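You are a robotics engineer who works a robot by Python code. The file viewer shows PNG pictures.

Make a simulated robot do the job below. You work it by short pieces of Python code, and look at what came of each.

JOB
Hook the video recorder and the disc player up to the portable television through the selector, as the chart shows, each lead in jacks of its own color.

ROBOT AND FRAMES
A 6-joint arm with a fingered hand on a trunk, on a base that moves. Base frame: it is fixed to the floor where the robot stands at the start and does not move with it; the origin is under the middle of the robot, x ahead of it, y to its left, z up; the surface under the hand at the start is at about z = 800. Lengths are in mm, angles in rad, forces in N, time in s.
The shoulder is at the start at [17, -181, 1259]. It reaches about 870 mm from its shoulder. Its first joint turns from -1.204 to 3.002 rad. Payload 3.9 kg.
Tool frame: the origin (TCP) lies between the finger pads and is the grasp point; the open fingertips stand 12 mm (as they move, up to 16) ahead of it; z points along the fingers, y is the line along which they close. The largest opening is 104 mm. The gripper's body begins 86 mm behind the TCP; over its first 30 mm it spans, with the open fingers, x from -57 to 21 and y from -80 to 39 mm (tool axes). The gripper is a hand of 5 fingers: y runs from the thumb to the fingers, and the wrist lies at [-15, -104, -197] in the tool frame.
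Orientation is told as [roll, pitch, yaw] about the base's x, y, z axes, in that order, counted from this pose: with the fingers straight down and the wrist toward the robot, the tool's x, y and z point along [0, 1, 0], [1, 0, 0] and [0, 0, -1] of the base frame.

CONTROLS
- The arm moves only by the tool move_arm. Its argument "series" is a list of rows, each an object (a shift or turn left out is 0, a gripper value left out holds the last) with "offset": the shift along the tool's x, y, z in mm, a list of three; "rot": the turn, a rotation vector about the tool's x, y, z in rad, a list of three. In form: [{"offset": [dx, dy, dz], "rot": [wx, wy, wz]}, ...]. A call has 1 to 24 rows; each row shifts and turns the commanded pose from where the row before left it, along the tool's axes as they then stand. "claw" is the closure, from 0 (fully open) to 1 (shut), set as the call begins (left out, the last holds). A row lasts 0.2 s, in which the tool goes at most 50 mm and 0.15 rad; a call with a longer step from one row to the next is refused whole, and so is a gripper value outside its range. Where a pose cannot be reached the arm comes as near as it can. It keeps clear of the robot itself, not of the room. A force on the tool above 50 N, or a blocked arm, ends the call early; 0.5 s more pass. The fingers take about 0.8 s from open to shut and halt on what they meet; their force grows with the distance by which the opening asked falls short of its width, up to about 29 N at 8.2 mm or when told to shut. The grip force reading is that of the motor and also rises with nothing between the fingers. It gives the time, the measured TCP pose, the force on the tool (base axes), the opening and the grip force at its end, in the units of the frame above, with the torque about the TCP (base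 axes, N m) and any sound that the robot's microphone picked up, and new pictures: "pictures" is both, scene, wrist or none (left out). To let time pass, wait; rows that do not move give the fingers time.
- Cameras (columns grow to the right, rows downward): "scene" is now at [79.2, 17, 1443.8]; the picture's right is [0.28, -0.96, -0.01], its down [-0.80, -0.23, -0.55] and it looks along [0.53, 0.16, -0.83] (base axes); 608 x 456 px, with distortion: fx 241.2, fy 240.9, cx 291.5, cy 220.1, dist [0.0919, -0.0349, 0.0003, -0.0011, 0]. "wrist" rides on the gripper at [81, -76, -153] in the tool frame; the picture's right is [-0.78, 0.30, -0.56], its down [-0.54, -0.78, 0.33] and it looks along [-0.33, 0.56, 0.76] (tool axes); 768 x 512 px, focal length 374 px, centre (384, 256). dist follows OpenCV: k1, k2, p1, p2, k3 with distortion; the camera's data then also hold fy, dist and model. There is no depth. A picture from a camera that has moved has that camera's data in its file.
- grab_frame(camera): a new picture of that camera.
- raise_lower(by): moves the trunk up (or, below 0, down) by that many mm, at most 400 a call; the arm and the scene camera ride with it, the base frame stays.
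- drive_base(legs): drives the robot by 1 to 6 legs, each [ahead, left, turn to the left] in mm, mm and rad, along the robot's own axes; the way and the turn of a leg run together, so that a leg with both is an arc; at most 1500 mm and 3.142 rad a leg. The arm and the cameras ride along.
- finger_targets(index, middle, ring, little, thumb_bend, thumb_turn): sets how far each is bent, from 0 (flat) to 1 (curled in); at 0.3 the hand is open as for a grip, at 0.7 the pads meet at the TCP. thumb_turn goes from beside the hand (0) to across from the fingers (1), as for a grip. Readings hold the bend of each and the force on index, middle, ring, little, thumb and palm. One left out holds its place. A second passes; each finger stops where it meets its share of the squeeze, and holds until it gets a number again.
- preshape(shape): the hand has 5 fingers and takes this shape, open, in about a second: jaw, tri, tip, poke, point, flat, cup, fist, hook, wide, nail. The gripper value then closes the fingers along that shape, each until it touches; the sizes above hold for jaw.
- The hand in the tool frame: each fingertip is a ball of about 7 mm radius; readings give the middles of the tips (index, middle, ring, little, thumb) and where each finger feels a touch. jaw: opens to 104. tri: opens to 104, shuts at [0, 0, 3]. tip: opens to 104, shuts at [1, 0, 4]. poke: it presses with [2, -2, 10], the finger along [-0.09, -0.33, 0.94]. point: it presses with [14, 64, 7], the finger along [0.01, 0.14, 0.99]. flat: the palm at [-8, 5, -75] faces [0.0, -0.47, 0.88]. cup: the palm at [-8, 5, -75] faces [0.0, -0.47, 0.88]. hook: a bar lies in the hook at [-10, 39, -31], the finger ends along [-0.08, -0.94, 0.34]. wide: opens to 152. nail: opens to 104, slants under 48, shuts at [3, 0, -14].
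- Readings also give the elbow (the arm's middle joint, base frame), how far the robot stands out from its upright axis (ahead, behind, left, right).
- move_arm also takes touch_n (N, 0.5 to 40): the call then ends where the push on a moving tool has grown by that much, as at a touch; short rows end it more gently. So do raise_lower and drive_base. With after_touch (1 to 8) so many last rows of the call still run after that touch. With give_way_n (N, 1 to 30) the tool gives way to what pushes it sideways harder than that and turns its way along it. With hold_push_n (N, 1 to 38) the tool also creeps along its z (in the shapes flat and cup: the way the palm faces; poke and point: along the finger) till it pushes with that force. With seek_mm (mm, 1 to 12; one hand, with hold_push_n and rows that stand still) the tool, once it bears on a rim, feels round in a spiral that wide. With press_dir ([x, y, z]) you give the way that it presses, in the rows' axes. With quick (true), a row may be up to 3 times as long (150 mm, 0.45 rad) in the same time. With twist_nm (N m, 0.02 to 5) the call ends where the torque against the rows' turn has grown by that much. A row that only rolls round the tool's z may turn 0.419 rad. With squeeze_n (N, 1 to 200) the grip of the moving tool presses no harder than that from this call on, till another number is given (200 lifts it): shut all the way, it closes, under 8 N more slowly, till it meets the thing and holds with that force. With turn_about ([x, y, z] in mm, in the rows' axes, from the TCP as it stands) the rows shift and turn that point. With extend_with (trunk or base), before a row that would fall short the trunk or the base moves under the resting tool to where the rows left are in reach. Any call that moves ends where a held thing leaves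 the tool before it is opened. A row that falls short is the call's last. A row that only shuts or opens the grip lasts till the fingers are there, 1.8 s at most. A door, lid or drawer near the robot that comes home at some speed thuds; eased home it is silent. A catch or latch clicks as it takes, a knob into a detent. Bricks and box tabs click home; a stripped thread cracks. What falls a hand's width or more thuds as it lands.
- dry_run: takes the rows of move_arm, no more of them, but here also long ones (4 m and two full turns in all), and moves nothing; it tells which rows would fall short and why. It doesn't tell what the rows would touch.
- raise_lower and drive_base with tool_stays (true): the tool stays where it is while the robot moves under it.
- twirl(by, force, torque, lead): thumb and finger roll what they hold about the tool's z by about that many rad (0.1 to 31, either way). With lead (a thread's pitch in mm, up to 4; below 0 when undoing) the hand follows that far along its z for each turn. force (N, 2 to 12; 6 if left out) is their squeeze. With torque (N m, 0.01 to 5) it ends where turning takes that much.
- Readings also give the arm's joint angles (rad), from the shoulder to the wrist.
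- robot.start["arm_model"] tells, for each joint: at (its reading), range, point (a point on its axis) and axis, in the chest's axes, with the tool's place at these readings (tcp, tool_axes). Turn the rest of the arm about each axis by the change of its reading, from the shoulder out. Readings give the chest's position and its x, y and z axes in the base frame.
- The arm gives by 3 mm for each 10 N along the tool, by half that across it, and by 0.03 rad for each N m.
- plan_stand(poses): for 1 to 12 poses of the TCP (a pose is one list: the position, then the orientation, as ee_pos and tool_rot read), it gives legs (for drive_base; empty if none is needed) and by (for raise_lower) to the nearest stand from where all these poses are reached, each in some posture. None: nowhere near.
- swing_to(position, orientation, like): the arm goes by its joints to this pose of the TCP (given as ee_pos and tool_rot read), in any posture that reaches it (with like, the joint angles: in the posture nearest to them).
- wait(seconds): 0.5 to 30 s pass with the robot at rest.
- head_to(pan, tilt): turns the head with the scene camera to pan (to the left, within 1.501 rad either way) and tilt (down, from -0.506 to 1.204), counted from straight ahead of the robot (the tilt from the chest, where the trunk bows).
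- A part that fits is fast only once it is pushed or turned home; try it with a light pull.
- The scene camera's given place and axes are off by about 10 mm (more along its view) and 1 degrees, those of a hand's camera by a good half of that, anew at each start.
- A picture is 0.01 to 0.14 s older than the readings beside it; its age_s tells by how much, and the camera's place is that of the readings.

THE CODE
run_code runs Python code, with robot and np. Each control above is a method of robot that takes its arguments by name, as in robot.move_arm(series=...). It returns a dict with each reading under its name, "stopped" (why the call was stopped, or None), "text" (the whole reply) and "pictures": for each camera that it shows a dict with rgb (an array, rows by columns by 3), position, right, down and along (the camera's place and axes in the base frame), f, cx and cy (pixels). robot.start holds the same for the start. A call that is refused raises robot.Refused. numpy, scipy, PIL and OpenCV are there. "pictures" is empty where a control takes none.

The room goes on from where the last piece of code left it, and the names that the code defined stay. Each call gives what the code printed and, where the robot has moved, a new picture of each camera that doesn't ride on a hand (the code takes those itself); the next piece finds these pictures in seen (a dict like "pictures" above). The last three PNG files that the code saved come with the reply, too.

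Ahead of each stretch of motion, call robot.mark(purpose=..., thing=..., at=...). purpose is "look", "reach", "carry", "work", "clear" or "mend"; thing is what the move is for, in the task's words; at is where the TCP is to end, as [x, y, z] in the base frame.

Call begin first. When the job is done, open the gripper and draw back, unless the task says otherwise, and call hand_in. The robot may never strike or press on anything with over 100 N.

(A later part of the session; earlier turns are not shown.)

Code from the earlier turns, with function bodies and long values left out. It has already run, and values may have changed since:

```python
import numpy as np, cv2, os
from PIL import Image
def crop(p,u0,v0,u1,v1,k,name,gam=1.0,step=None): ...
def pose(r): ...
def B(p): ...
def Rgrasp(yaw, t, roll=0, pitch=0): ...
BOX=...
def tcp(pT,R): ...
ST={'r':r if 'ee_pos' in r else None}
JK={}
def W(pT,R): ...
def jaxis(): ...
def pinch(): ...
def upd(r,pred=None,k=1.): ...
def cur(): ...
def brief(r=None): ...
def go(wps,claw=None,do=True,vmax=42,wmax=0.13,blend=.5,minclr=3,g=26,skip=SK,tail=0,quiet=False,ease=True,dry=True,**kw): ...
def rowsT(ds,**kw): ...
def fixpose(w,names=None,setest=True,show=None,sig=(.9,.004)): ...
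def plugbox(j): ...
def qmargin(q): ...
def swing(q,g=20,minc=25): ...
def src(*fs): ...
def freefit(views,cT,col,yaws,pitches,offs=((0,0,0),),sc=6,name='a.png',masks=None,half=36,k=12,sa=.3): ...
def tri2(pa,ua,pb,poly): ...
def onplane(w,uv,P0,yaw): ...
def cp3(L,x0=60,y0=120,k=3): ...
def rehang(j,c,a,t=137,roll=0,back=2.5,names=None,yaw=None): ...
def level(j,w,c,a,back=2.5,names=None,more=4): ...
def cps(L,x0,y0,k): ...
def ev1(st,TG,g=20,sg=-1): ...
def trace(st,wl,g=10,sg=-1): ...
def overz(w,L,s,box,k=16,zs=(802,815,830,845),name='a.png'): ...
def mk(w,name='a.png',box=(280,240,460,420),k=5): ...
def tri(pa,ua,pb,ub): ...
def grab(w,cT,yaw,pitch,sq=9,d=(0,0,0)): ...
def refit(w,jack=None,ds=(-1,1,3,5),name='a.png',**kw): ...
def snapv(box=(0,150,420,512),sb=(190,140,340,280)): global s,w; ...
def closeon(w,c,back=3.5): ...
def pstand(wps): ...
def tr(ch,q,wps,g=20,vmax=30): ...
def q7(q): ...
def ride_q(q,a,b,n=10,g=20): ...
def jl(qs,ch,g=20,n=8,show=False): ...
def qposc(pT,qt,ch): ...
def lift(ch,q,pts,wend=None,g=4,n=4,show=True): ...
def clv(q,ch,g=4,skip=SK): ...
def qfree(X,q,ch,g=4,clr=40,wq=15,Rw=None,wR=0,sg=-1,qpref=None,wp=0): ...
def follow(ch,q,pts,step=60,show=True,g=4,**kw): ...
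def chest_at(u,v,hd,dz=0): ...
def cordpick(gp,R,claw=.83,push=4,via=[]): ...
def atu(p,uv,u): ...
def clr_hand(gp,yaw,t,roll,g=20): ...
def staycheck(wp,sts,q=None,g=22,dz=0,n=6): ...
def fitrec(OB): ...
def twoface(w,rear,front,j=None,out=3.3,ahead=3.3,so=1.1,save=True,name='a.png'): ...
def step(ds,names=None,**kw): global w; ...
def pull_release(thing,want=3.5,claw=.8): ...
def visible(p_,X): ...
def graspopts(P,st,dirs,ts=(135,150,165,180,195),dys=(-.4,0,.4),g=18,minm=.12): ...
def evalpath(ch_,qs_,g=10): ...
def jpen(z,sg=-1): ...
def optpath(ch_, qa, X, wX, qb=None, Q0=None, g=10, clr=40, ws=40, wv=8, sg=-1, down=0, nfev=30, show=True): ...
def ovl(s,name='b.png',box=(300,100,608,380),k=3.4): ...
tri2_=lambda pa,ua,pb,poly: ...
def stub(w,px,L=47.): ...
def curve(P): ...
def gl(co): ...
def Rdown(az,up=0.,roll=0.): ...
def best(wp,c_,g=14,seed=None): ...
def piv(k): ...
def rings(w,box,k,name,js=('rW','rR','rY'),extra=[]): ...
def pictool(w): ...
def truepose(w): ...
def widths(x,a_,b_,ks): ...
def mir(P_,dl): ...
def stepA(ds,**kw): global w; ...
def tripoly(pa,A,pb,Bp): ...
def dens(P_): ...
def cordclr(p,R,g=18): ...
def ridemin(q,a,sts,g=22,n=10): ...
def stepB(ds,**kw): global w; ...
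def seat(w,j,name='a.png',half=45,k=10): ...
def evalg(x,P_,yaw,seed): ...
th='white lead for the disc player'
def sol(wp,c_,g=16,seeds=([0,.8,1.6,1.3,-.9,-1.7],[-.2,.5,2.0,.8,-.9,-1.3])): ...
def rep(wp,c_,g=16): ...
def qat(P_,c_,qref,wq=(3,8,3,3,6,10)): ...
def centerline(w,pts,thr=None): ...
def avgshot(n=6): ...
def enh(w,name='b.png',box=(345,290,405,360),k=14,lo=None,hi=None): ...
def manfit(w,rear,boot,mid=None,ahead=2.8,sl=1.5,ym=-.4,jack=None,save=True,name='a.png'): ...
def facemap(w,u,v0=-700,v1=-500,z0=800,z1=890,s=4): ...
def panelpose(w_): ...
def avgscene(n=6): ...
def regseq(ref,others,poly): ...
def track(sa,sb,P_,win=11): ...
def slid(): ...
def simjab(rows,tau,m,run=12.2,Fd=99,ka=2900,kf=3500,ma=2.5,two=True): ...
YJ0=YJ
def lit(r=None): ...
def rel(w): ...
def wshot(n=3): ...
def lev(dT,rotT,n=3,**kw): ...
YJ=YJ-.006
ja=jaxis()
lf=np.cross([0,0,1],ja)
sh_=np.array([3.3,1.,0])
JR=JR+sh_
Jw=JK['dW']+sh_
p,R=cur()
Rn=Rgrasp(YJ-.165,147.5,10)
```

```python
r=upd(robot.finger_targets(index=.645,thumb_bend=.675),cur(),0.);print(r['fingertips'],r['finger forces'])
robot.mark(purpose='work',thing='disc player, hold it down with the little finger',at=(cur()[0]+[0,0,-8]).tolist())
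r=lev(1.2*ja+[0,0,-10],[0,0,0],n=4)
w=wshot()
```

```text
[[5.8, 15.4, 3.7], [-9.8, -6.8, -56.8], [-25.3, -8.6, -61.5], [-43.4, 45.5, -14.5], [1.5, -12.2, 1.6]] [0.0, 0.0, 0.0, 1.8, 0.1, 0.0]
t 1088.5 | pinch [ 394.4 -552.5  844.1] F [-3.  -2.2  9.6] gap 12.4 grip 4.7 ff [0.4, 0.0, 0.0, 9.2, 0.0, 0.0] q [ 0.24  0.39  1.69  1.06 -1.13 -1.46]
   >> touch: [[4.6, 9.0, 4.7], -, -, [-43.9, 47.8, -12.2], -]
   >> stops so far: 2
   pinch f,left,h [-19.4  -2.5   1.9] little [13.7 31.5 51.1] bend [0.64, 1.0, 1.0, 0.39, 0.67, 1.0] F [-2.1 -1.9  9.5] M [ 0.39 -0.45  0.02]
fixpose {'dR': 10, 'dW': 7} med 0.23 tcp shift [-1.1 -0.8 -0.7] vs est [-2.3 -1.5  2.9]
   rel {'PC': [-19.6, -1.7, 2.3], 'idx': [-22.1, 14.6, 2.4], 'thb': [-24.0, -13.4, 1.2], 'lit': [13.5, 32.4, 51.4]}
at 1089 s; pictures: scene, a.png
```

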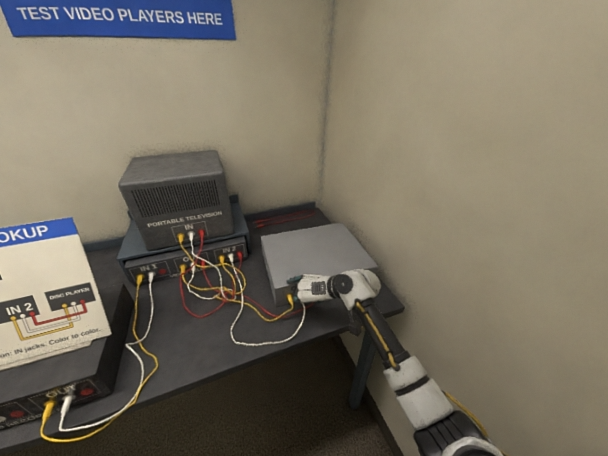

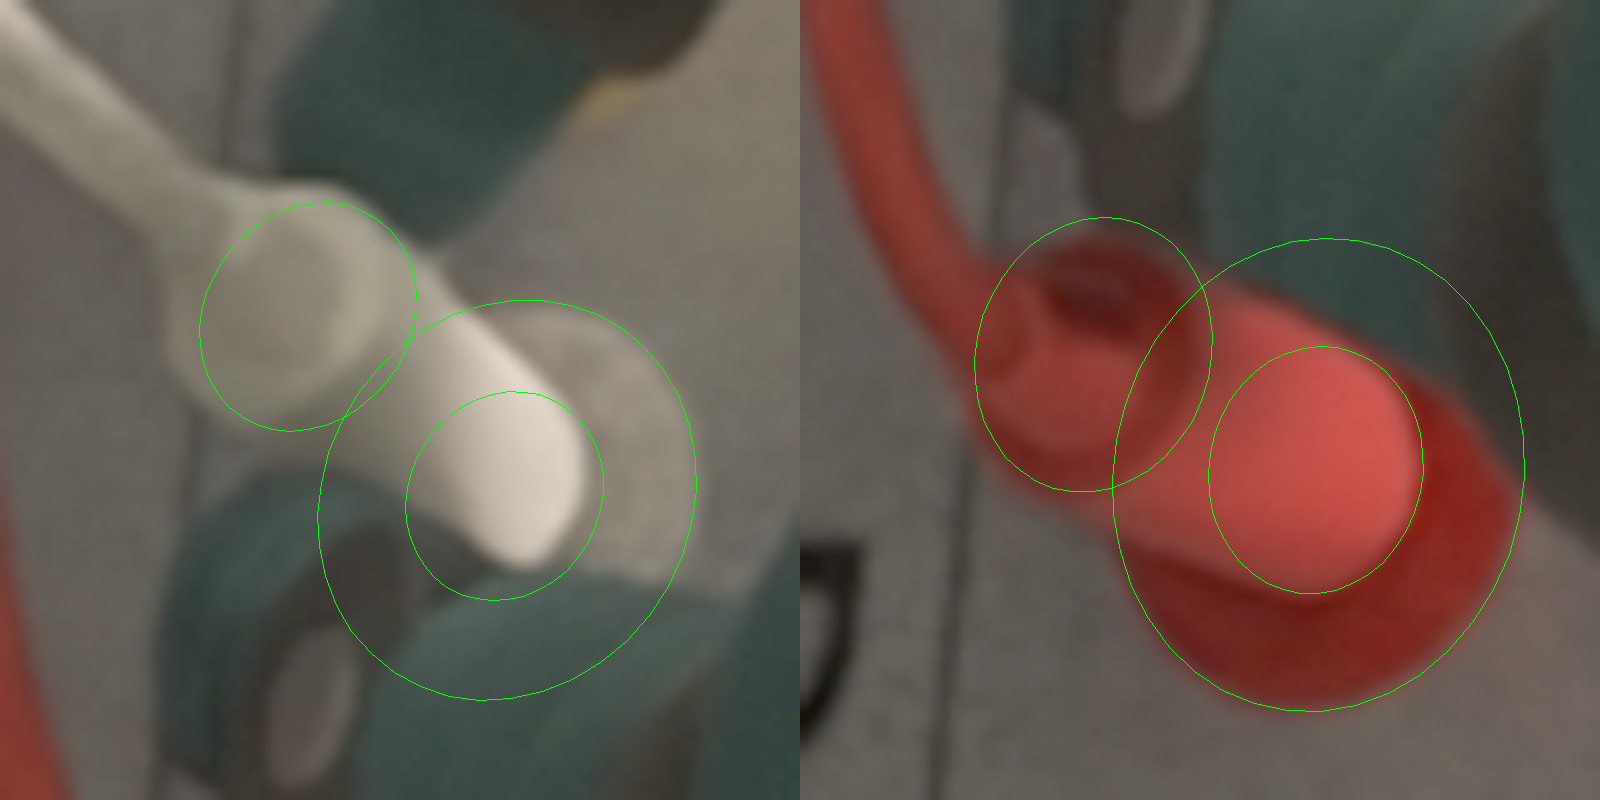

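```python
r=lev(-4.5*ja-1.0*lf+[0,0,-4.5],-.02*lf,n=3)
w=wshot()
```

```text
t 1090.0 | pinch [ 391.5 -552.6  841. ] F [-0.3 -1.7 10.7] gap 12.5 grip 6.0 ff [0.4, 0.0, 0.0, 11.4, 0.0, 0.0] q [ 0.21  0.39  1.7   1.06 -1.09 -1.47]
   >> touch: [[4.1, 8.5, 3.0], -, -, [-47.2, 48.9, -12.2], -]
   >> stops so far: 2
   pinch f,left,h [-22.3  -2.7  -1.2] little [13.7 33.3 51.5] bend [0.63, 1.0, 1.0, 0.37, 0.67, 1.0] F [-0.  -1.2 11.2] M [ 0.51 -0.48 -0.1 ]
fixpose {'dR': 8, 'dW': 7} med 0.24 tcp shift [-1.7 -1.1 -0.8] vs est [-1.2 -1.   4. ]
   rel {'PC': [-23.1, -2.2, -0.9], 'idx': [-25.4, 14.1, -0.9], 'thb': [-27.6, -13.8, -2.1], 'lit': [13.0, 33.8, 51.8]}
at 1090 s; pictures: scene, a.png
```

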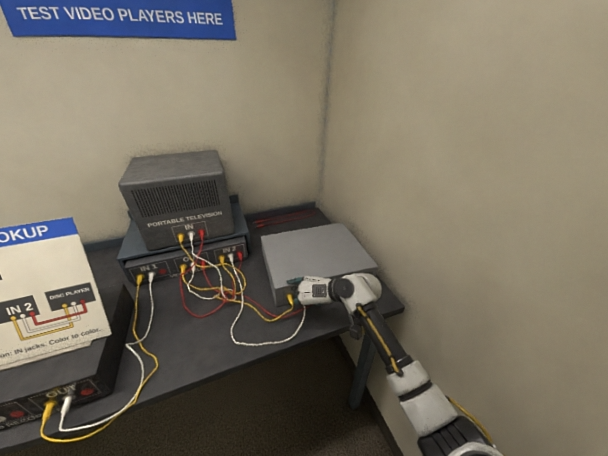

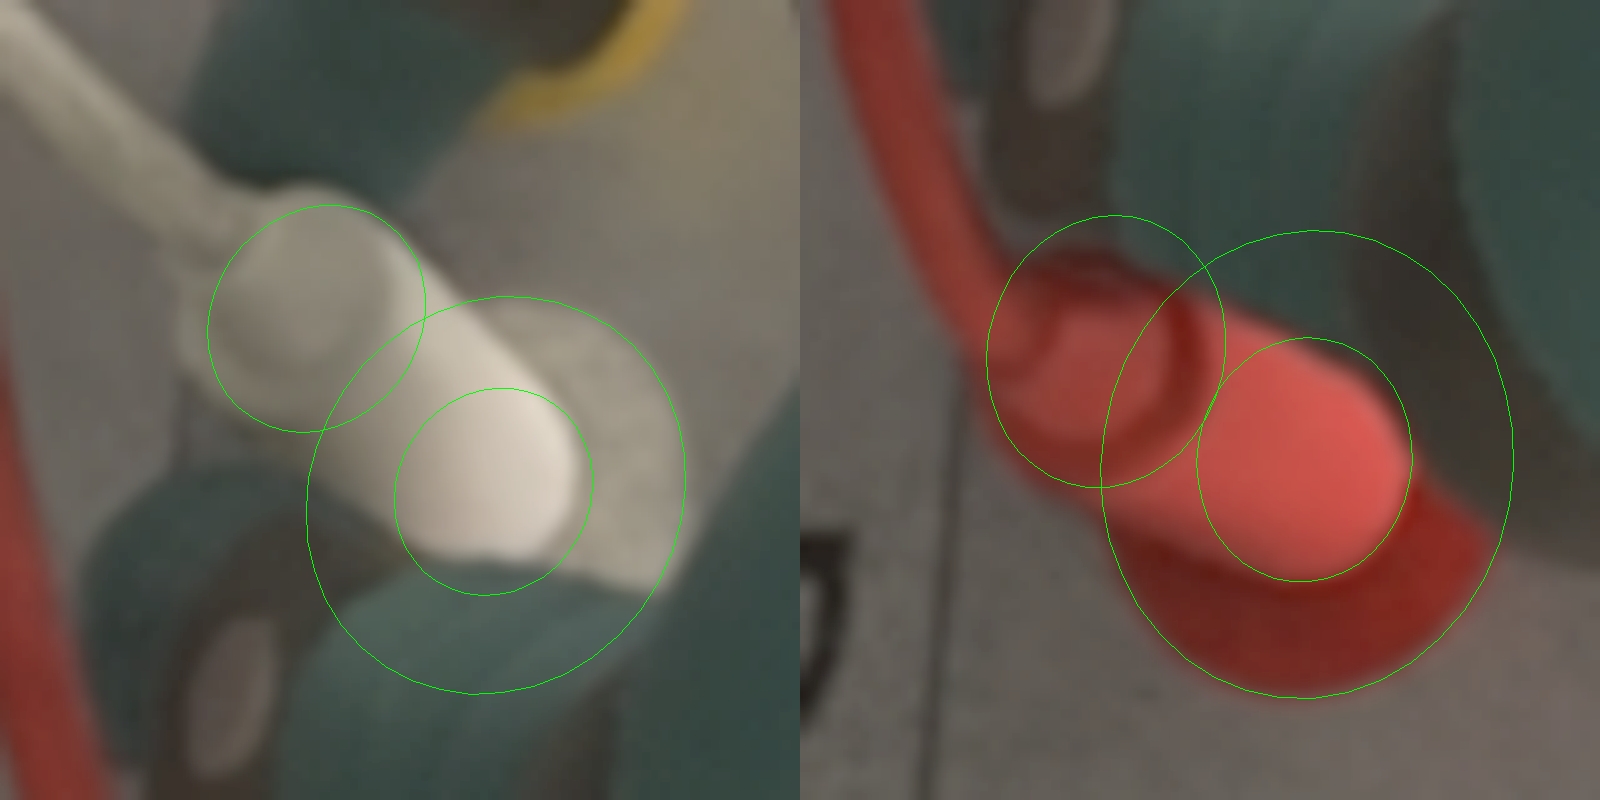

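```python
r=rowsT([1.6*ja+[0,0,.2]],squeeze_n=26)
r=upd(robot.finger_targets(index=.76,thumb_bend=.76),cur(),0.);brief();lit()
w=wshot();s0=avgscene(6);PT_=[(262,235),(278,288),(377,262),(291,296),(221,257),(239,253),(180,236),(150,270),(248,233)]
```

```text
t 1090.8 | pinch [ 393.  -553.2  842.3] F [-2.7 -2.1 11.5] gap 13.0 grip 5.5 ff [0.2, 0.1, 0.0, 10.9, 0.0, 0.0] q [ 0.22  0.39  1.7   1.06 -1.09 -1.48]
   >> touch: [-, -, -, [-45.2, 48.5, -11.7], -]
   >> stops so far: 2
t 1091.7 | pinch [ 392.8 -554.1  841. ] F [-0.8 -3.6 10.8] gap 6.1 grip 17.5 ff [10.6, 0.0, 0.0, 11.0, 13.5, 0.0] q [ 0.22  0.4   1.7   1.06 -1.09 -1.47]
   >> touch: [[6.0, 12.0, 3.8], -, -, [-45.7, 50.0, -12.7], [3.1, -0.4, 2.0]]
   >> stops so far: 2
   pinch f,left,h [-21.   -4.1  -1.2] little [14.1 31.7 50.2] bend [0.62, 1.0, 1.0, 0.36, 0.72, 1.0] F [-1.1 -2.1 10.6] M [ 0.41 -0.45  0.01]
fixpose {'dR': 6, 'dW': 7} med 0.25 tcp shift [-1.5 -0.9 -1.1] vs est [-1.4 -2.2  3.6]
   rel {'PC': [-21.6, -3.5, -1.1], 'idx': [-25.0, 14.4, -3.0], 'thb': [-25.0, -7.7, -2.0], 'lit': [13.5, 32.4, 50.2]}
at 1092 s; pictures: scene, a.png
```

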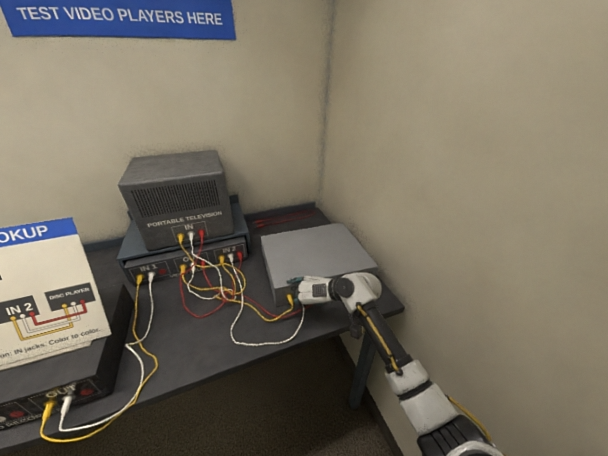

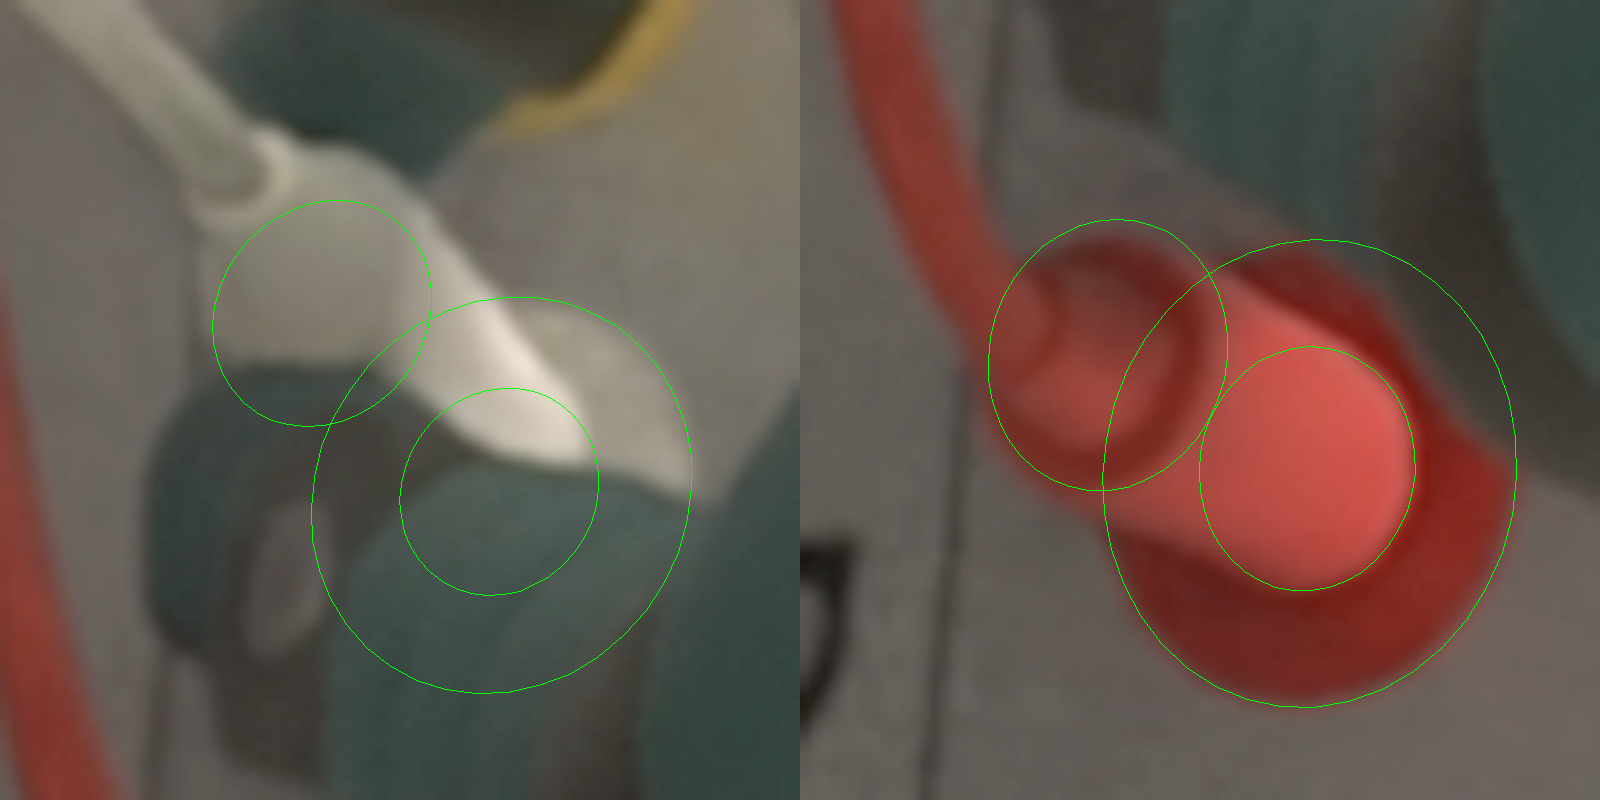

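```python
robot.mark(purpose='work',thing=th+', press home while the little finger holds the disc player',at=(cur()[0]+B(8*ja)).tolist())
r=lev(5*ja-2.3*lf,-.07*lf-.055*ja)
w=wshot();slid()
```

```text
t 1092.8 | pinch [ 393.8 -554.8  840.9] F [-9.  -2.2  9.3] gap 6.0 grip 17.7 ff [12.0, 0.0, 0.0, 10.4, 13.4, 0.0] q [ 0.2   0.37  1.72  1.   -1.06 -1.52]
   >> touch: [[7.5, 11.7, 4.1], -, -, [-46.5, 49.1, -11.5], [3.9, 1.1, 2.0]]
   >> stops so far: 2
   pinch f,left,h [-19.9  -4.7  -1.3] little [12.6 33.2 51.5] bend [0.62, 1.0, 1.0, 0.37, 0.72, 1.0] F [-8.1 -1.4 10. ] M [ 0.45 -0.28  0.03]
fixpose {'dR': 6, 'dW': 6} med 0.2 tcp shift [-0.3 -1.3 -1.1] vs est [-4.  -0.8  3.3]
   rel {'PC': [-19.4, -4.4, -1.2], 'idx': [-22.6, 12.9, -4.7], 'thb': [-24.4, -7.4, -2.1], 'lit': [13.2, 33.5, 51.5]}
slid [[-0.2, 0.3], [0.9, 0.2], [0.6, 1.8], [-1.1, 0.2]]
at 1093 s; pictures: scene, a.png
```

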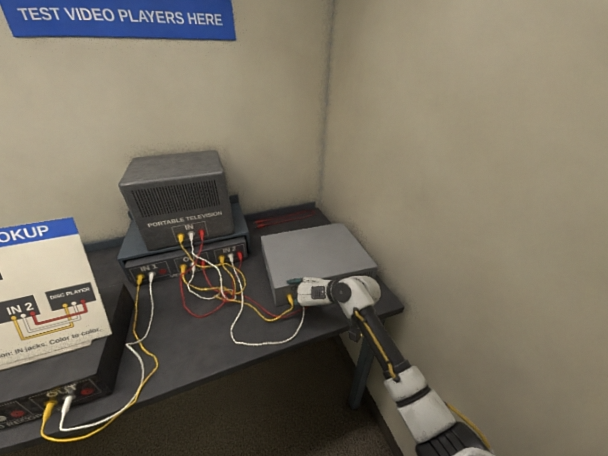

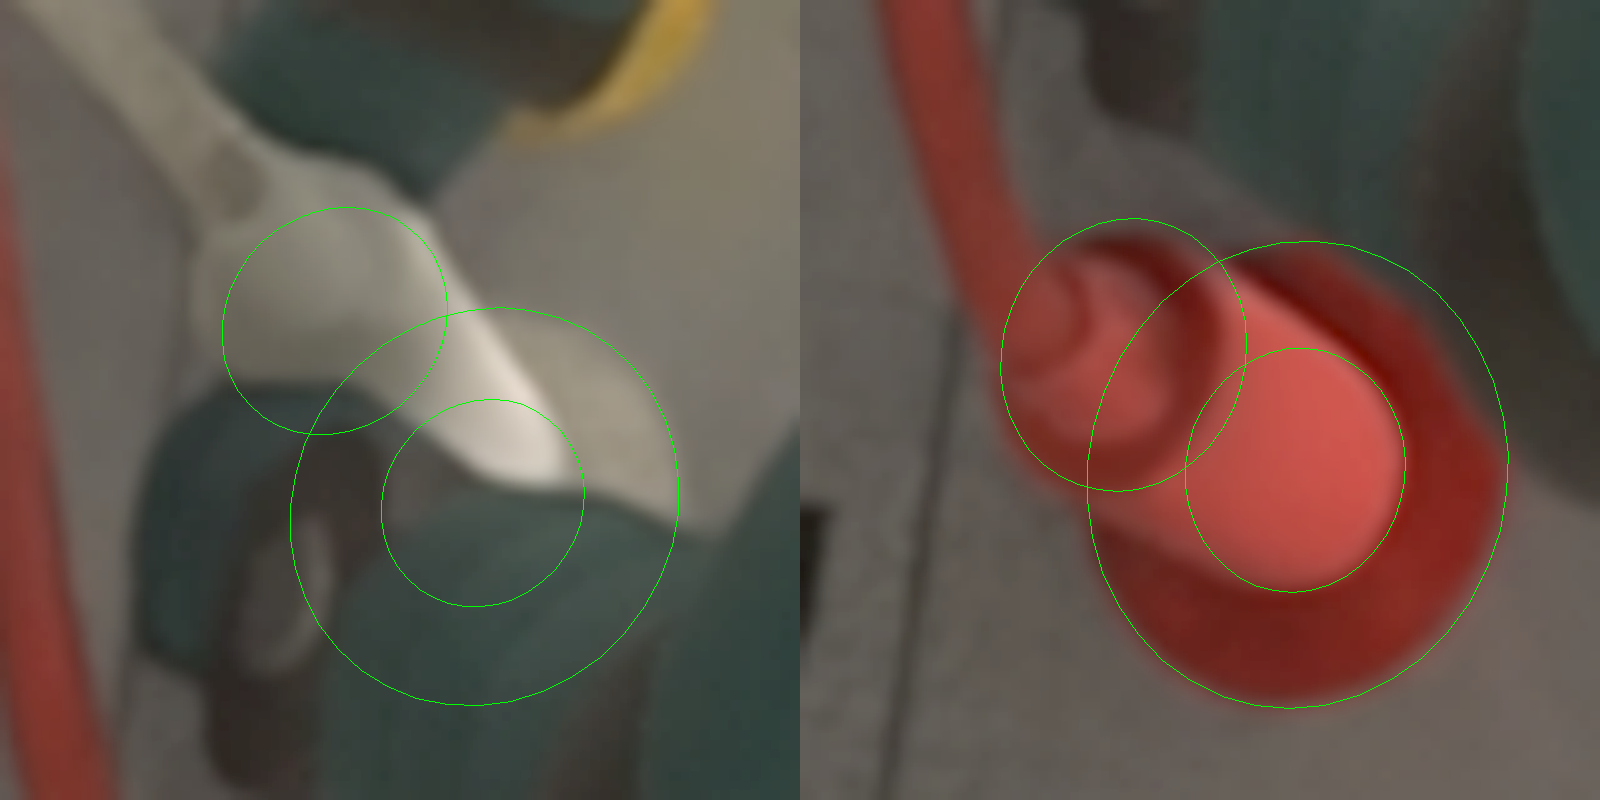

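```python
r=lev(2.6*ja-1.5*lf+[0,0,.2],-.11*lf-.07*ja,n=3)
w=wshot();slid()
```

```text
t 1093.9 | pinch [ 396.2 -556.1  841.1] F [-7.2 -0.5  9.5] gap 5.5 grip 16.7 ff [12.5, 0.0, 0.0, 8.4, 12.7, 0.0] q [ 0.15  0.35  1.76  0.93 -0.99 -1.6 ]
   >> touch: [[6.8, 13.0, 4.0], -, -, [-48.2, 46.8, -11.5], [4.6, 1.7, 0.9]]
   >> stops so far: 2
   pinch f,left,h [-17.4  -5.9  -1.1] little [11.5 33.1 52.3] bend [0.62, 1.0, 1.0, 0.38, 0.72, 1.0] F [-7.8 -0.8  9. ] M [ 0.41 -0.05 -0.09]
fixpose {'dR': 6, 'dW': 5} med 0.24 tcp shift [-0.5 -1.3 -1.6] vs est [-4.  -0.6  2.4]
   rel {'PC': [-17.0, -5.6, -1.5], 'idx': [-19.7, 11.4, -6.5], 'thb': [-22.7, -8.3, -2.8], 'lit': [12.1, 33.4, 51.9]}
slid [[0.4, 0.7], [1.1, 0.0], [0.5, 0.5], [-1.2, 0.3]]
at 1094 s; pictures: scene, a.png
```

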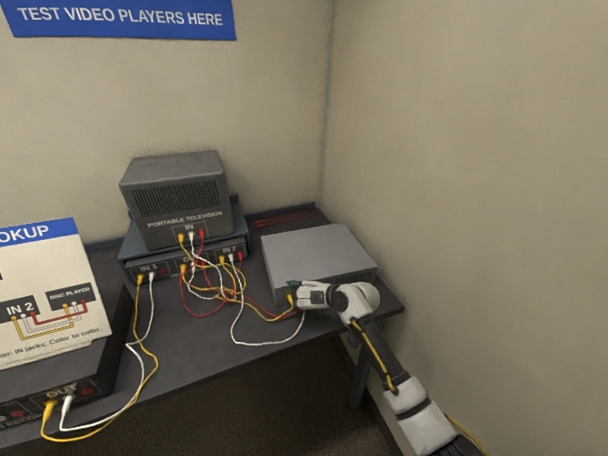

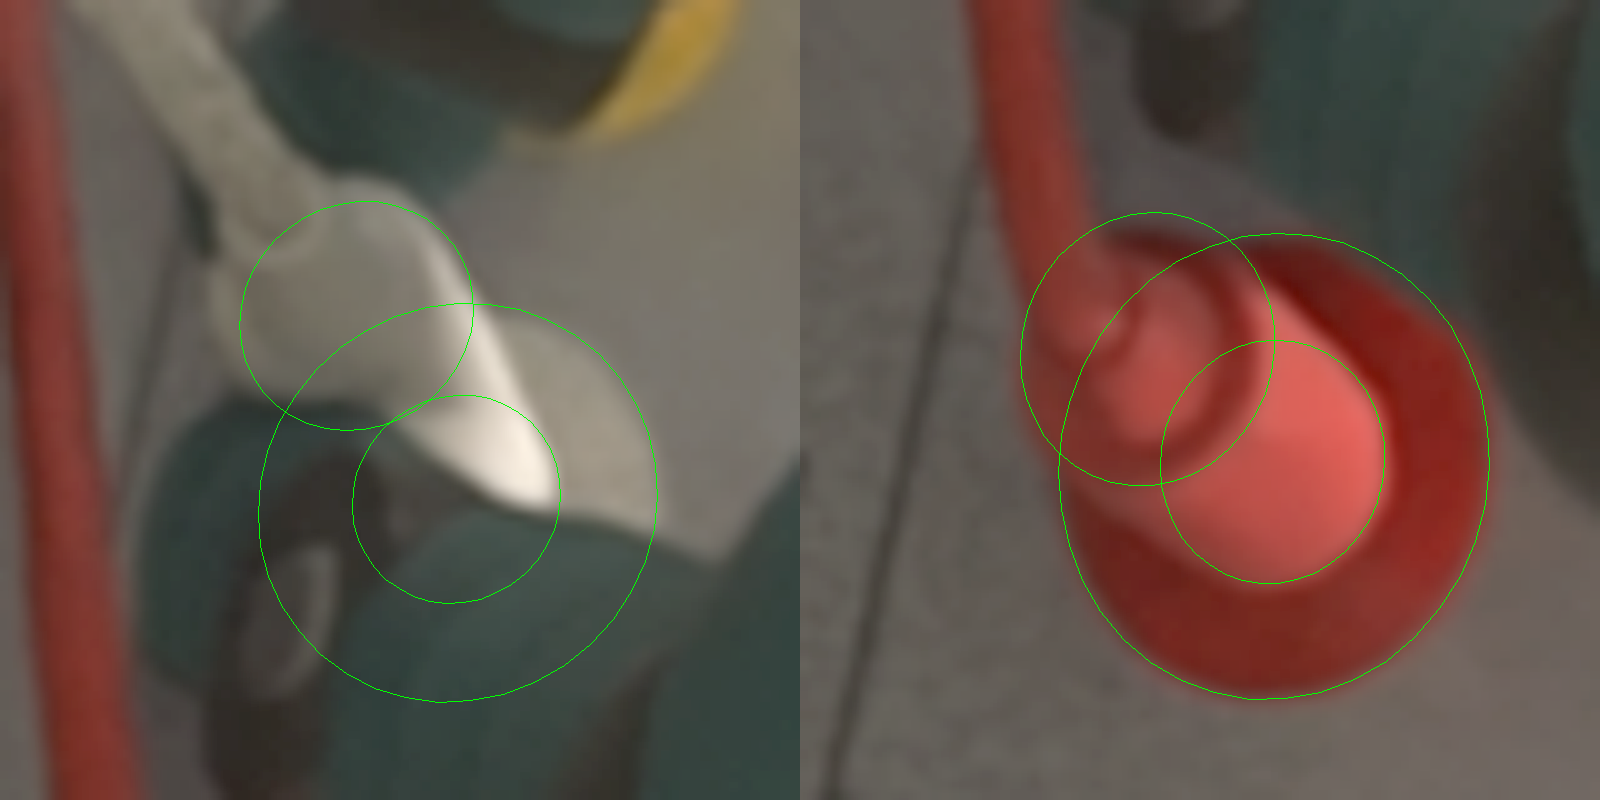

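```python
r=lev(2.6*ja+[0,0,.3],-.035*lf-.025*ja,n=2)
w=wshot();slid()
```

```text
t 1094.8 | pinch [ 399.2 -555.6  840.8] F [-8.8 -2.  10.1] gap 5.5 grip 17.5 ff [12.3, 0.0, 0.1, 9.7, 12.3, 0.1] q [ 0.14  0.33  1.76  0.9  -0.96 -1.63]
   >> touch: [[5.9, 13.3, 4.4], -, -, [-48.3, 47.2, -12.4], [3.1, 1.9, 0.6]]
   >> heard: snap
   >> stops so far: 2
   pinch f,left,h [-14.5  -5.3  -1.4] little [12.5 33.6 51.6] bend [0.62, 1.0, 1.0, 0.39, 0.72, 1.0] F [-9.1 -2.   9.6] M [ 0.48 -0.17  0.  ]
fixpose {'dR': 6, 'dW': 5} med 0.21 tcp shift [-2.4 -2.3 -1.5] vs est [-5.5 -1.   1.7]
   rel {'PC': [-15.9, -6.0, -1.8], 'idx': [-18.5, 10.9, -7.3], 'thb': [-20.5, -8.3, -1.9], 'lit': [11.0, 32.7, 51.4]}
slid [[-0.0, 0.5], [0.8, -0.1], [1.0, 2.1], [-0.8, 0.4]]
at 1095 s; pictures: scene, a.png
```

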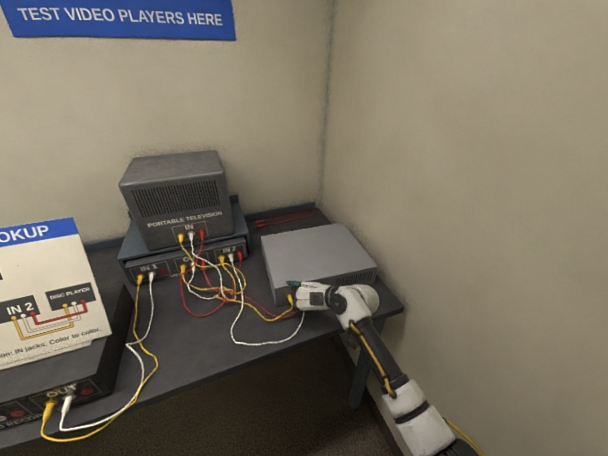

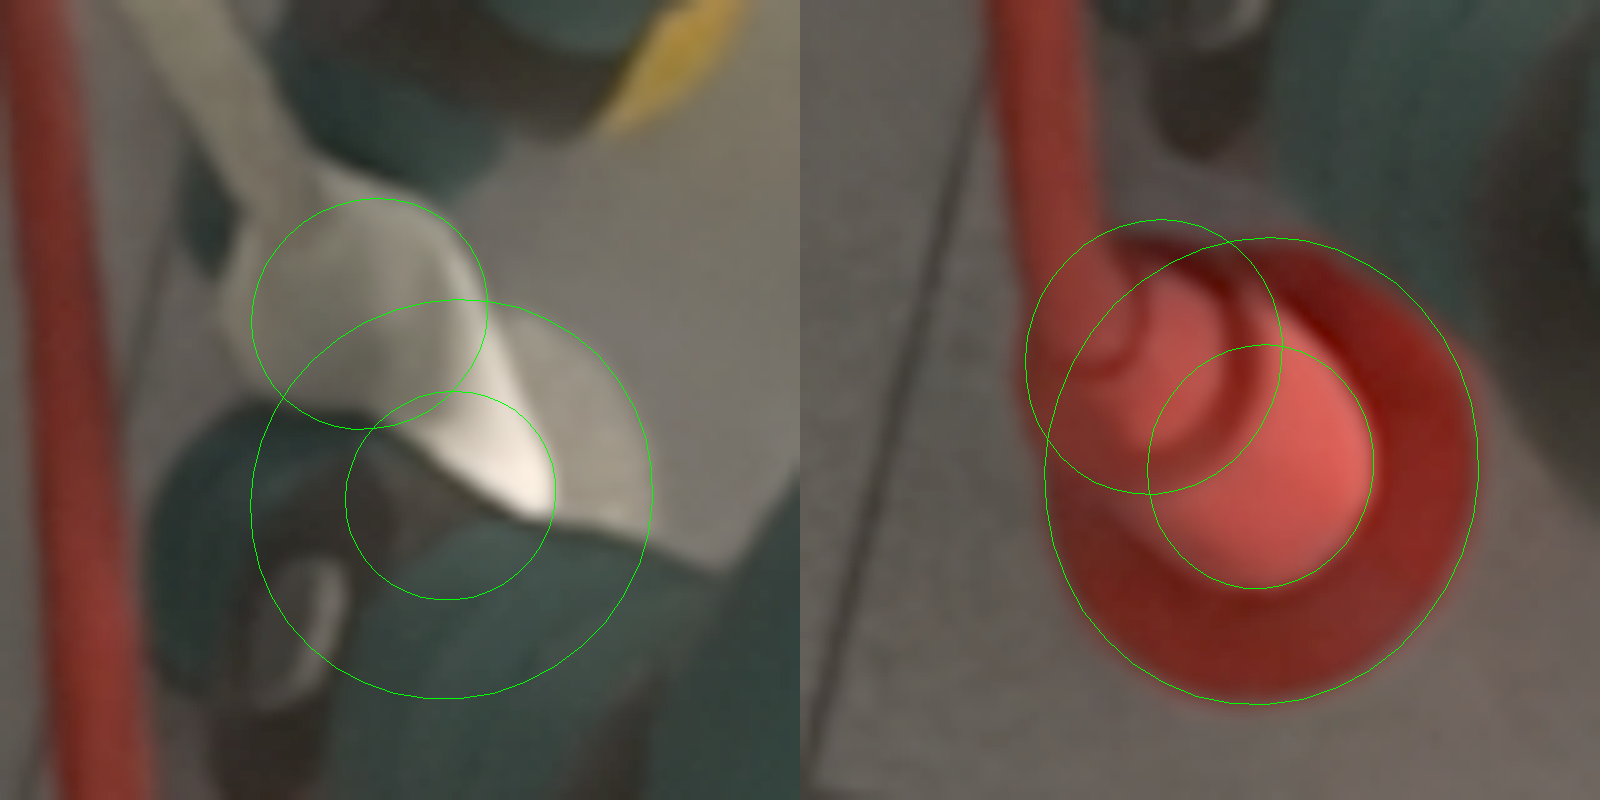

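```python
robot.mark(purpose='work',thing=th+', light pull',at=(cur()[0]-B(8*ja)).tolist())
r=lev(-11*ja+[0,0,1.0],.03*lf,n=4)
w=wshot();slid()
```

```text
t 1096.1 | pinch [ 396.4 -556.7  840.3] F [ 7.5 -1.7  7.3] gap 5.8 grip 14.0 ff [10.3, 0.1, 0.0, 8.2, 11.0, 0.0] q [ 0.13  0.33  1.78  0.88 -0.98 -1.6 ]
   >> touch: [[5.9, 13.0, 2.6], -, -, [-48.5, 46.4, -11.5], [2.3, 1.9, 0.5]]
   >> stops so far: 2
   pinch f,left,h [-17.2  -6.6  -1.9] little [10.8 32.4 50.6] bend [0.62, 1.0, 1.0, 0.39, 0.72, 1.0] F [ 7.3 -2.3  7.3] M [ 0.36 -0.07 -0.22]
fixpose {'dR': 6, 'dW': 5} med 0.25 tcp shift [-1.6 -1.2 -0.3] vs est [ 3.3 -1.5  1.6]
   rel {'PC': [-18.0, -6.2, -1.0], 'idx': [-20.6, 10.7, -6.5], 'thb': [-21.3, -8.9, 0.0], 'lit': [10.2, 32.7, 51.4]}
slid [[0.4, -0.3], [-0.5, -0.5], [-1.4, 0.1], [-0.1, -0.4]]
at 1096 s; pictures: scene, a.png
```

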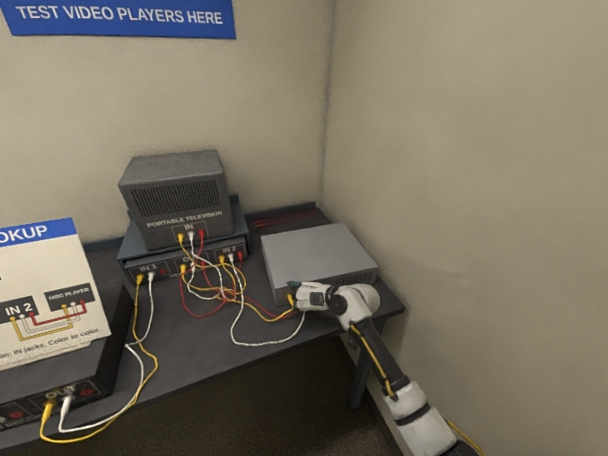

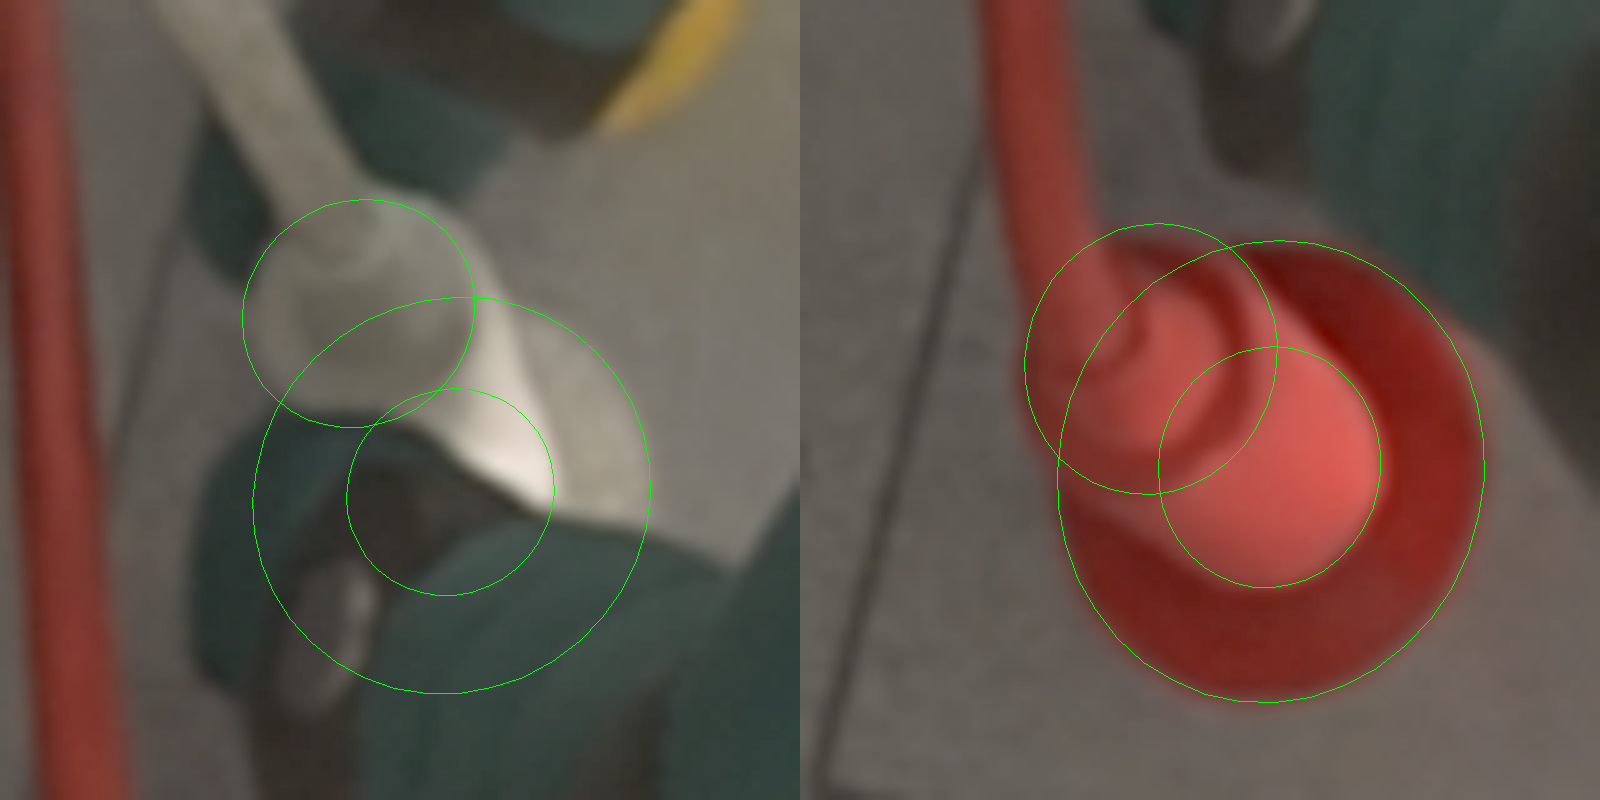

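```python
robot.mark(purpose='mend',thing='disc player, draw it back to its place',at=(cur()[0]-B(16*ja)).tolist())
r=lev(-7*ja-.6*lf+[0,0,-.3],[0,0,.008],n=4)
slid();w=avgshot(3);crop(w,320,290,420,430,7,'a.png',.7,step=10)
```

```text
t 1097.4 | pinch [ 389.6 -556.4  840.3] F [ 7.8 -2.5  7.8] gap 5.8 grip 15.1 ff [9.6, 0.0, 0.0, 8.6, 10.8, 0.0] q [ 0.12  0.34  1.8   0.89 -0.98 -1.6 ]
   >> touch: [[5.0, 12.3, 2.7], -, -, [-47.9, 46.4, -12.0], [0.5, 2.0, 0.7]]
   >> stops so far: 2
   pinch f,left,h [-24.   -6.6  -1.9] little [ 3.8 32.7 50.4] bend [0.62, 1.0, 1.0, 0.39, 0.72, 1.0] F [ 7.7 -2.5  7.8] M [ 0.39 -0.16 -0.16]
slid [[-5.3, 3.9], [-6.9, -0.6], [-3.0, -0.2], [-7.3, -0.5]]
at 1097 s; pictures: scene, a.png
```

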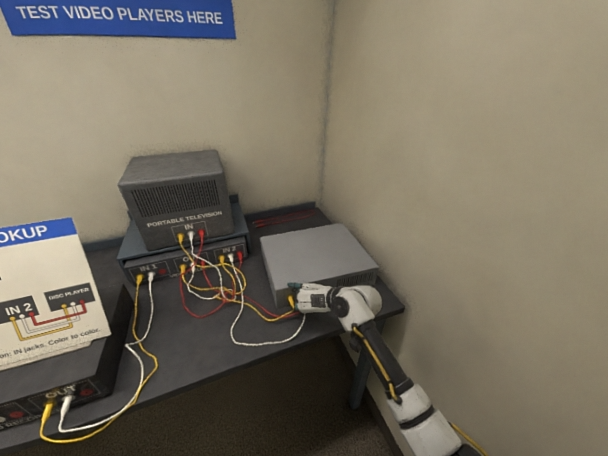

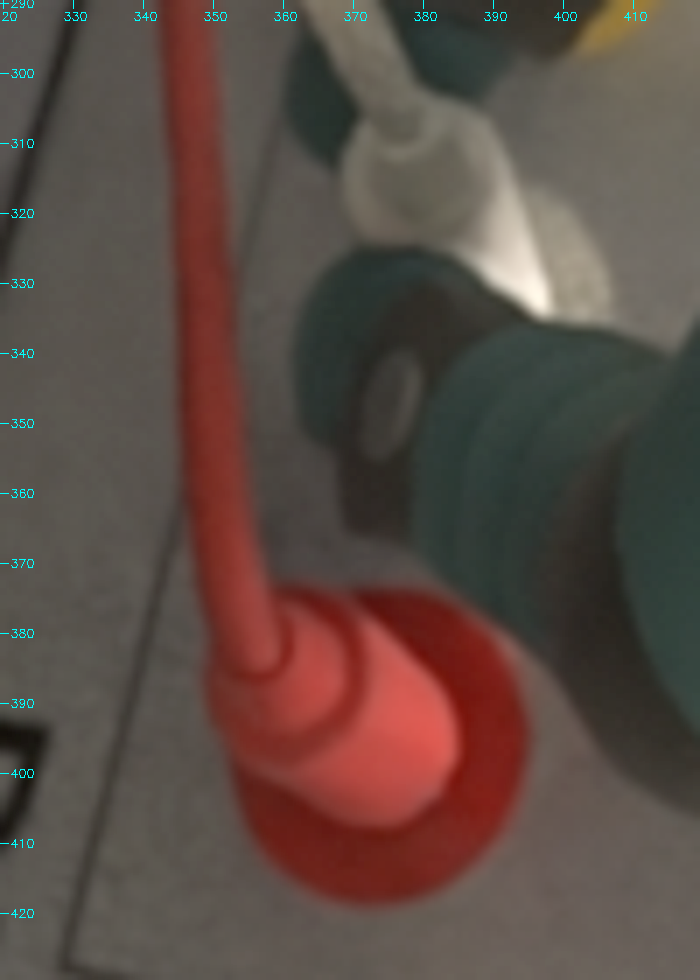

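```python
r=lev(-14*ja-1.8*lf,[0,0,.026],n=6)
slid()
r=lev(3.5*ja,[0,0,0],n=1)
w=avgshot(3);crop(w,320,290,420,430,7,'a.png',.7,step=10)
```

```text
t 1099.1 | pinch [ 375.1 -558.7  840.8] F [ 7.4 -2.   7.3] gap 4.8 grip 14.4 ff [9.3, 0.0, 0.0, 9.2, 10.0, 0.1] q [ 0.07  0.38  1.85  0.93 -0.98 -1.6 ]
   >> touch: [[5.1, 12.7, 3.1], -, -, [-48.4, 48.2, -12.2], [0.2, 3.3, 1.2]]
   >> stops so far: 2
   pinch f,left,h [-38.4  -9.6  -1.4] little [-12.4  32.5  51.5] bend [0.62, 1.0, 1.0, 0.38, 0.72, 1.0] F [ 8.1 -1.9  7.1] M [ 0.4  -0.22 -0.14]
slid [[-19.6, 11.4], [-22.4, -0.8], [-8.0, -0.2], [-20.2, -2.0]]
t 1099.8 | pinch [ 375.6 -558.7  840.8] F [ 3.8 -1.7  7.7] gap 4.7 grip 15.1 ff [9.6, 0.1, 0.0, 9.4, 11.1, 0.0] q [ 0.08  0.38  1.84  0.94 -0.98 -1.6 ]
   >> touch: [[5.3, 13.1, 3.2], -, -, [-47.8, 48.2, -11.0], [0.0, 3.5, 0.3]]
   >> stops so far: 2
   pinch f,left,h [-37.9  -9.5  -1.4] little [-11.9  32.6  51.5] bend [0.63, 1.0, 1.0, 0.38, 0.72, 1.0] F [ 4.  -2.6  7.8] M [ 0.41 -0.3  -0.09]
at 1100 s; pictures: scene, a.png
```

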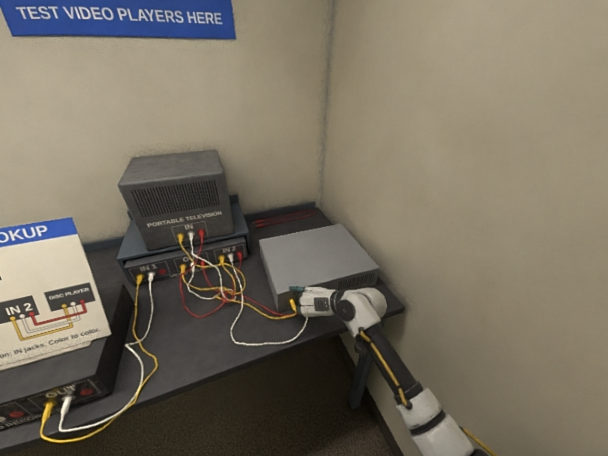

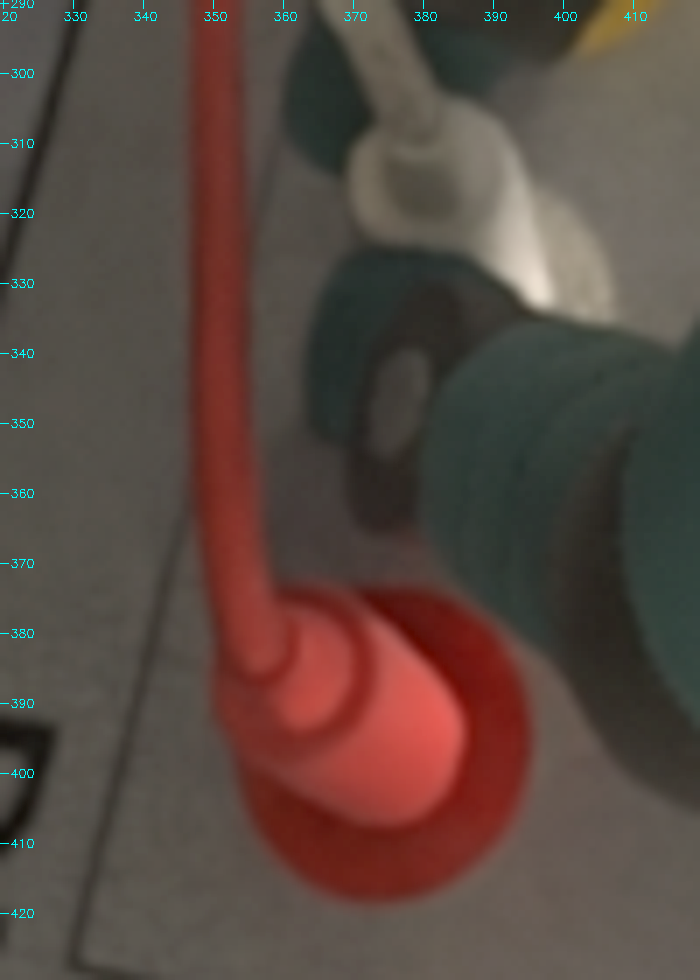

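```python
YJ=YJ0-.018;ja=jaxis();lf=np.cross([0,0,1],ja);Jw=Jw+[-20.8,-2.2,0]
for k_,d_ in(('dW',0),('dY',33.8),('dR',-33.8)): JK[k_]=Jw+d_*lf;plugbox(k_)
BOX['disc']=([388,-845,800],[674,-475,889.5])
robot.mark(purpose='clear',thing=th,at=(cur()[0]+B([-30,0,60])).tolist())
r=upd(robot.finger_targets(index=.585,thumb_bend=.68),cur(),0.);brief()
ST['est']=pose(ST['r']);p,R=cur();p0=pinch()
go([W(p0+[0,1.5,14],R),W(p0+[-14,3,34],R),W(p0+[-22,3,62],R)],vmax=22,minclr=-10,g=18,touch_n=6)
w=avgshot(3);w['r']=dict(w['r'],shape='tip');fixpose(w,names=['dR','dW','dY'],sig=(3,.006),setest=False)
Image.fromarray(np.hstack([seat(w,k_,None,half=32,k=9) for k_ in('dY','dW','dR')])).save('a.png');Image.fromarray(w['rgb']).save('b.png')
```

```text
t 1101.1 | pinch [ 373.2 -559.5  840.9] F [ 0.5 -1.8  6.3] gap 15.7 grip 3.1 ff [0.0, 0.1, 0.1, 6.1, 0.0, 0.0] q [ 0.08  0.38  1.84  0.93 -0.99 -1.6 ]
   >> touch: [-, -, -, [-49.9, 48.8, -12.0], -]
   >> stops so far: 2
rows 5 ik err 0.0 jump 0.07 q end [ 0.02  0.5   0.    2.05  0.94 -1.03 -1.4 ] [(8.0, 'thb', 'p_dR', 0), (9.0, 'idx', 'p_dY', 0), (11.0, 'idx', 'p_dW', 0), (23.0, 'idx', 'disc', 1)]
t 1104.3 | pinch [ 351.7 -555.1  898.6] F [-0.  -0.1 -0.1] gap 18.1 grip 0.0 ff [0.0, 0.1, 0.0, 0.0, 0.0, 0.1] q [ 0.04  0.46  2.05  0.9  -1.07 -1.41]
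   >> stops so far: 2
   miss [ 0.5  1.4 -4.3]
fixpose {'dR': 20, 'dW': 26, 'dY': 12} med 0.27 tcp shift [-3.9 -1.9 -2. ] vs est [-3.6 -1.2 -4.3]
at 1104 s; pictures: scene, a.png, b.png
```

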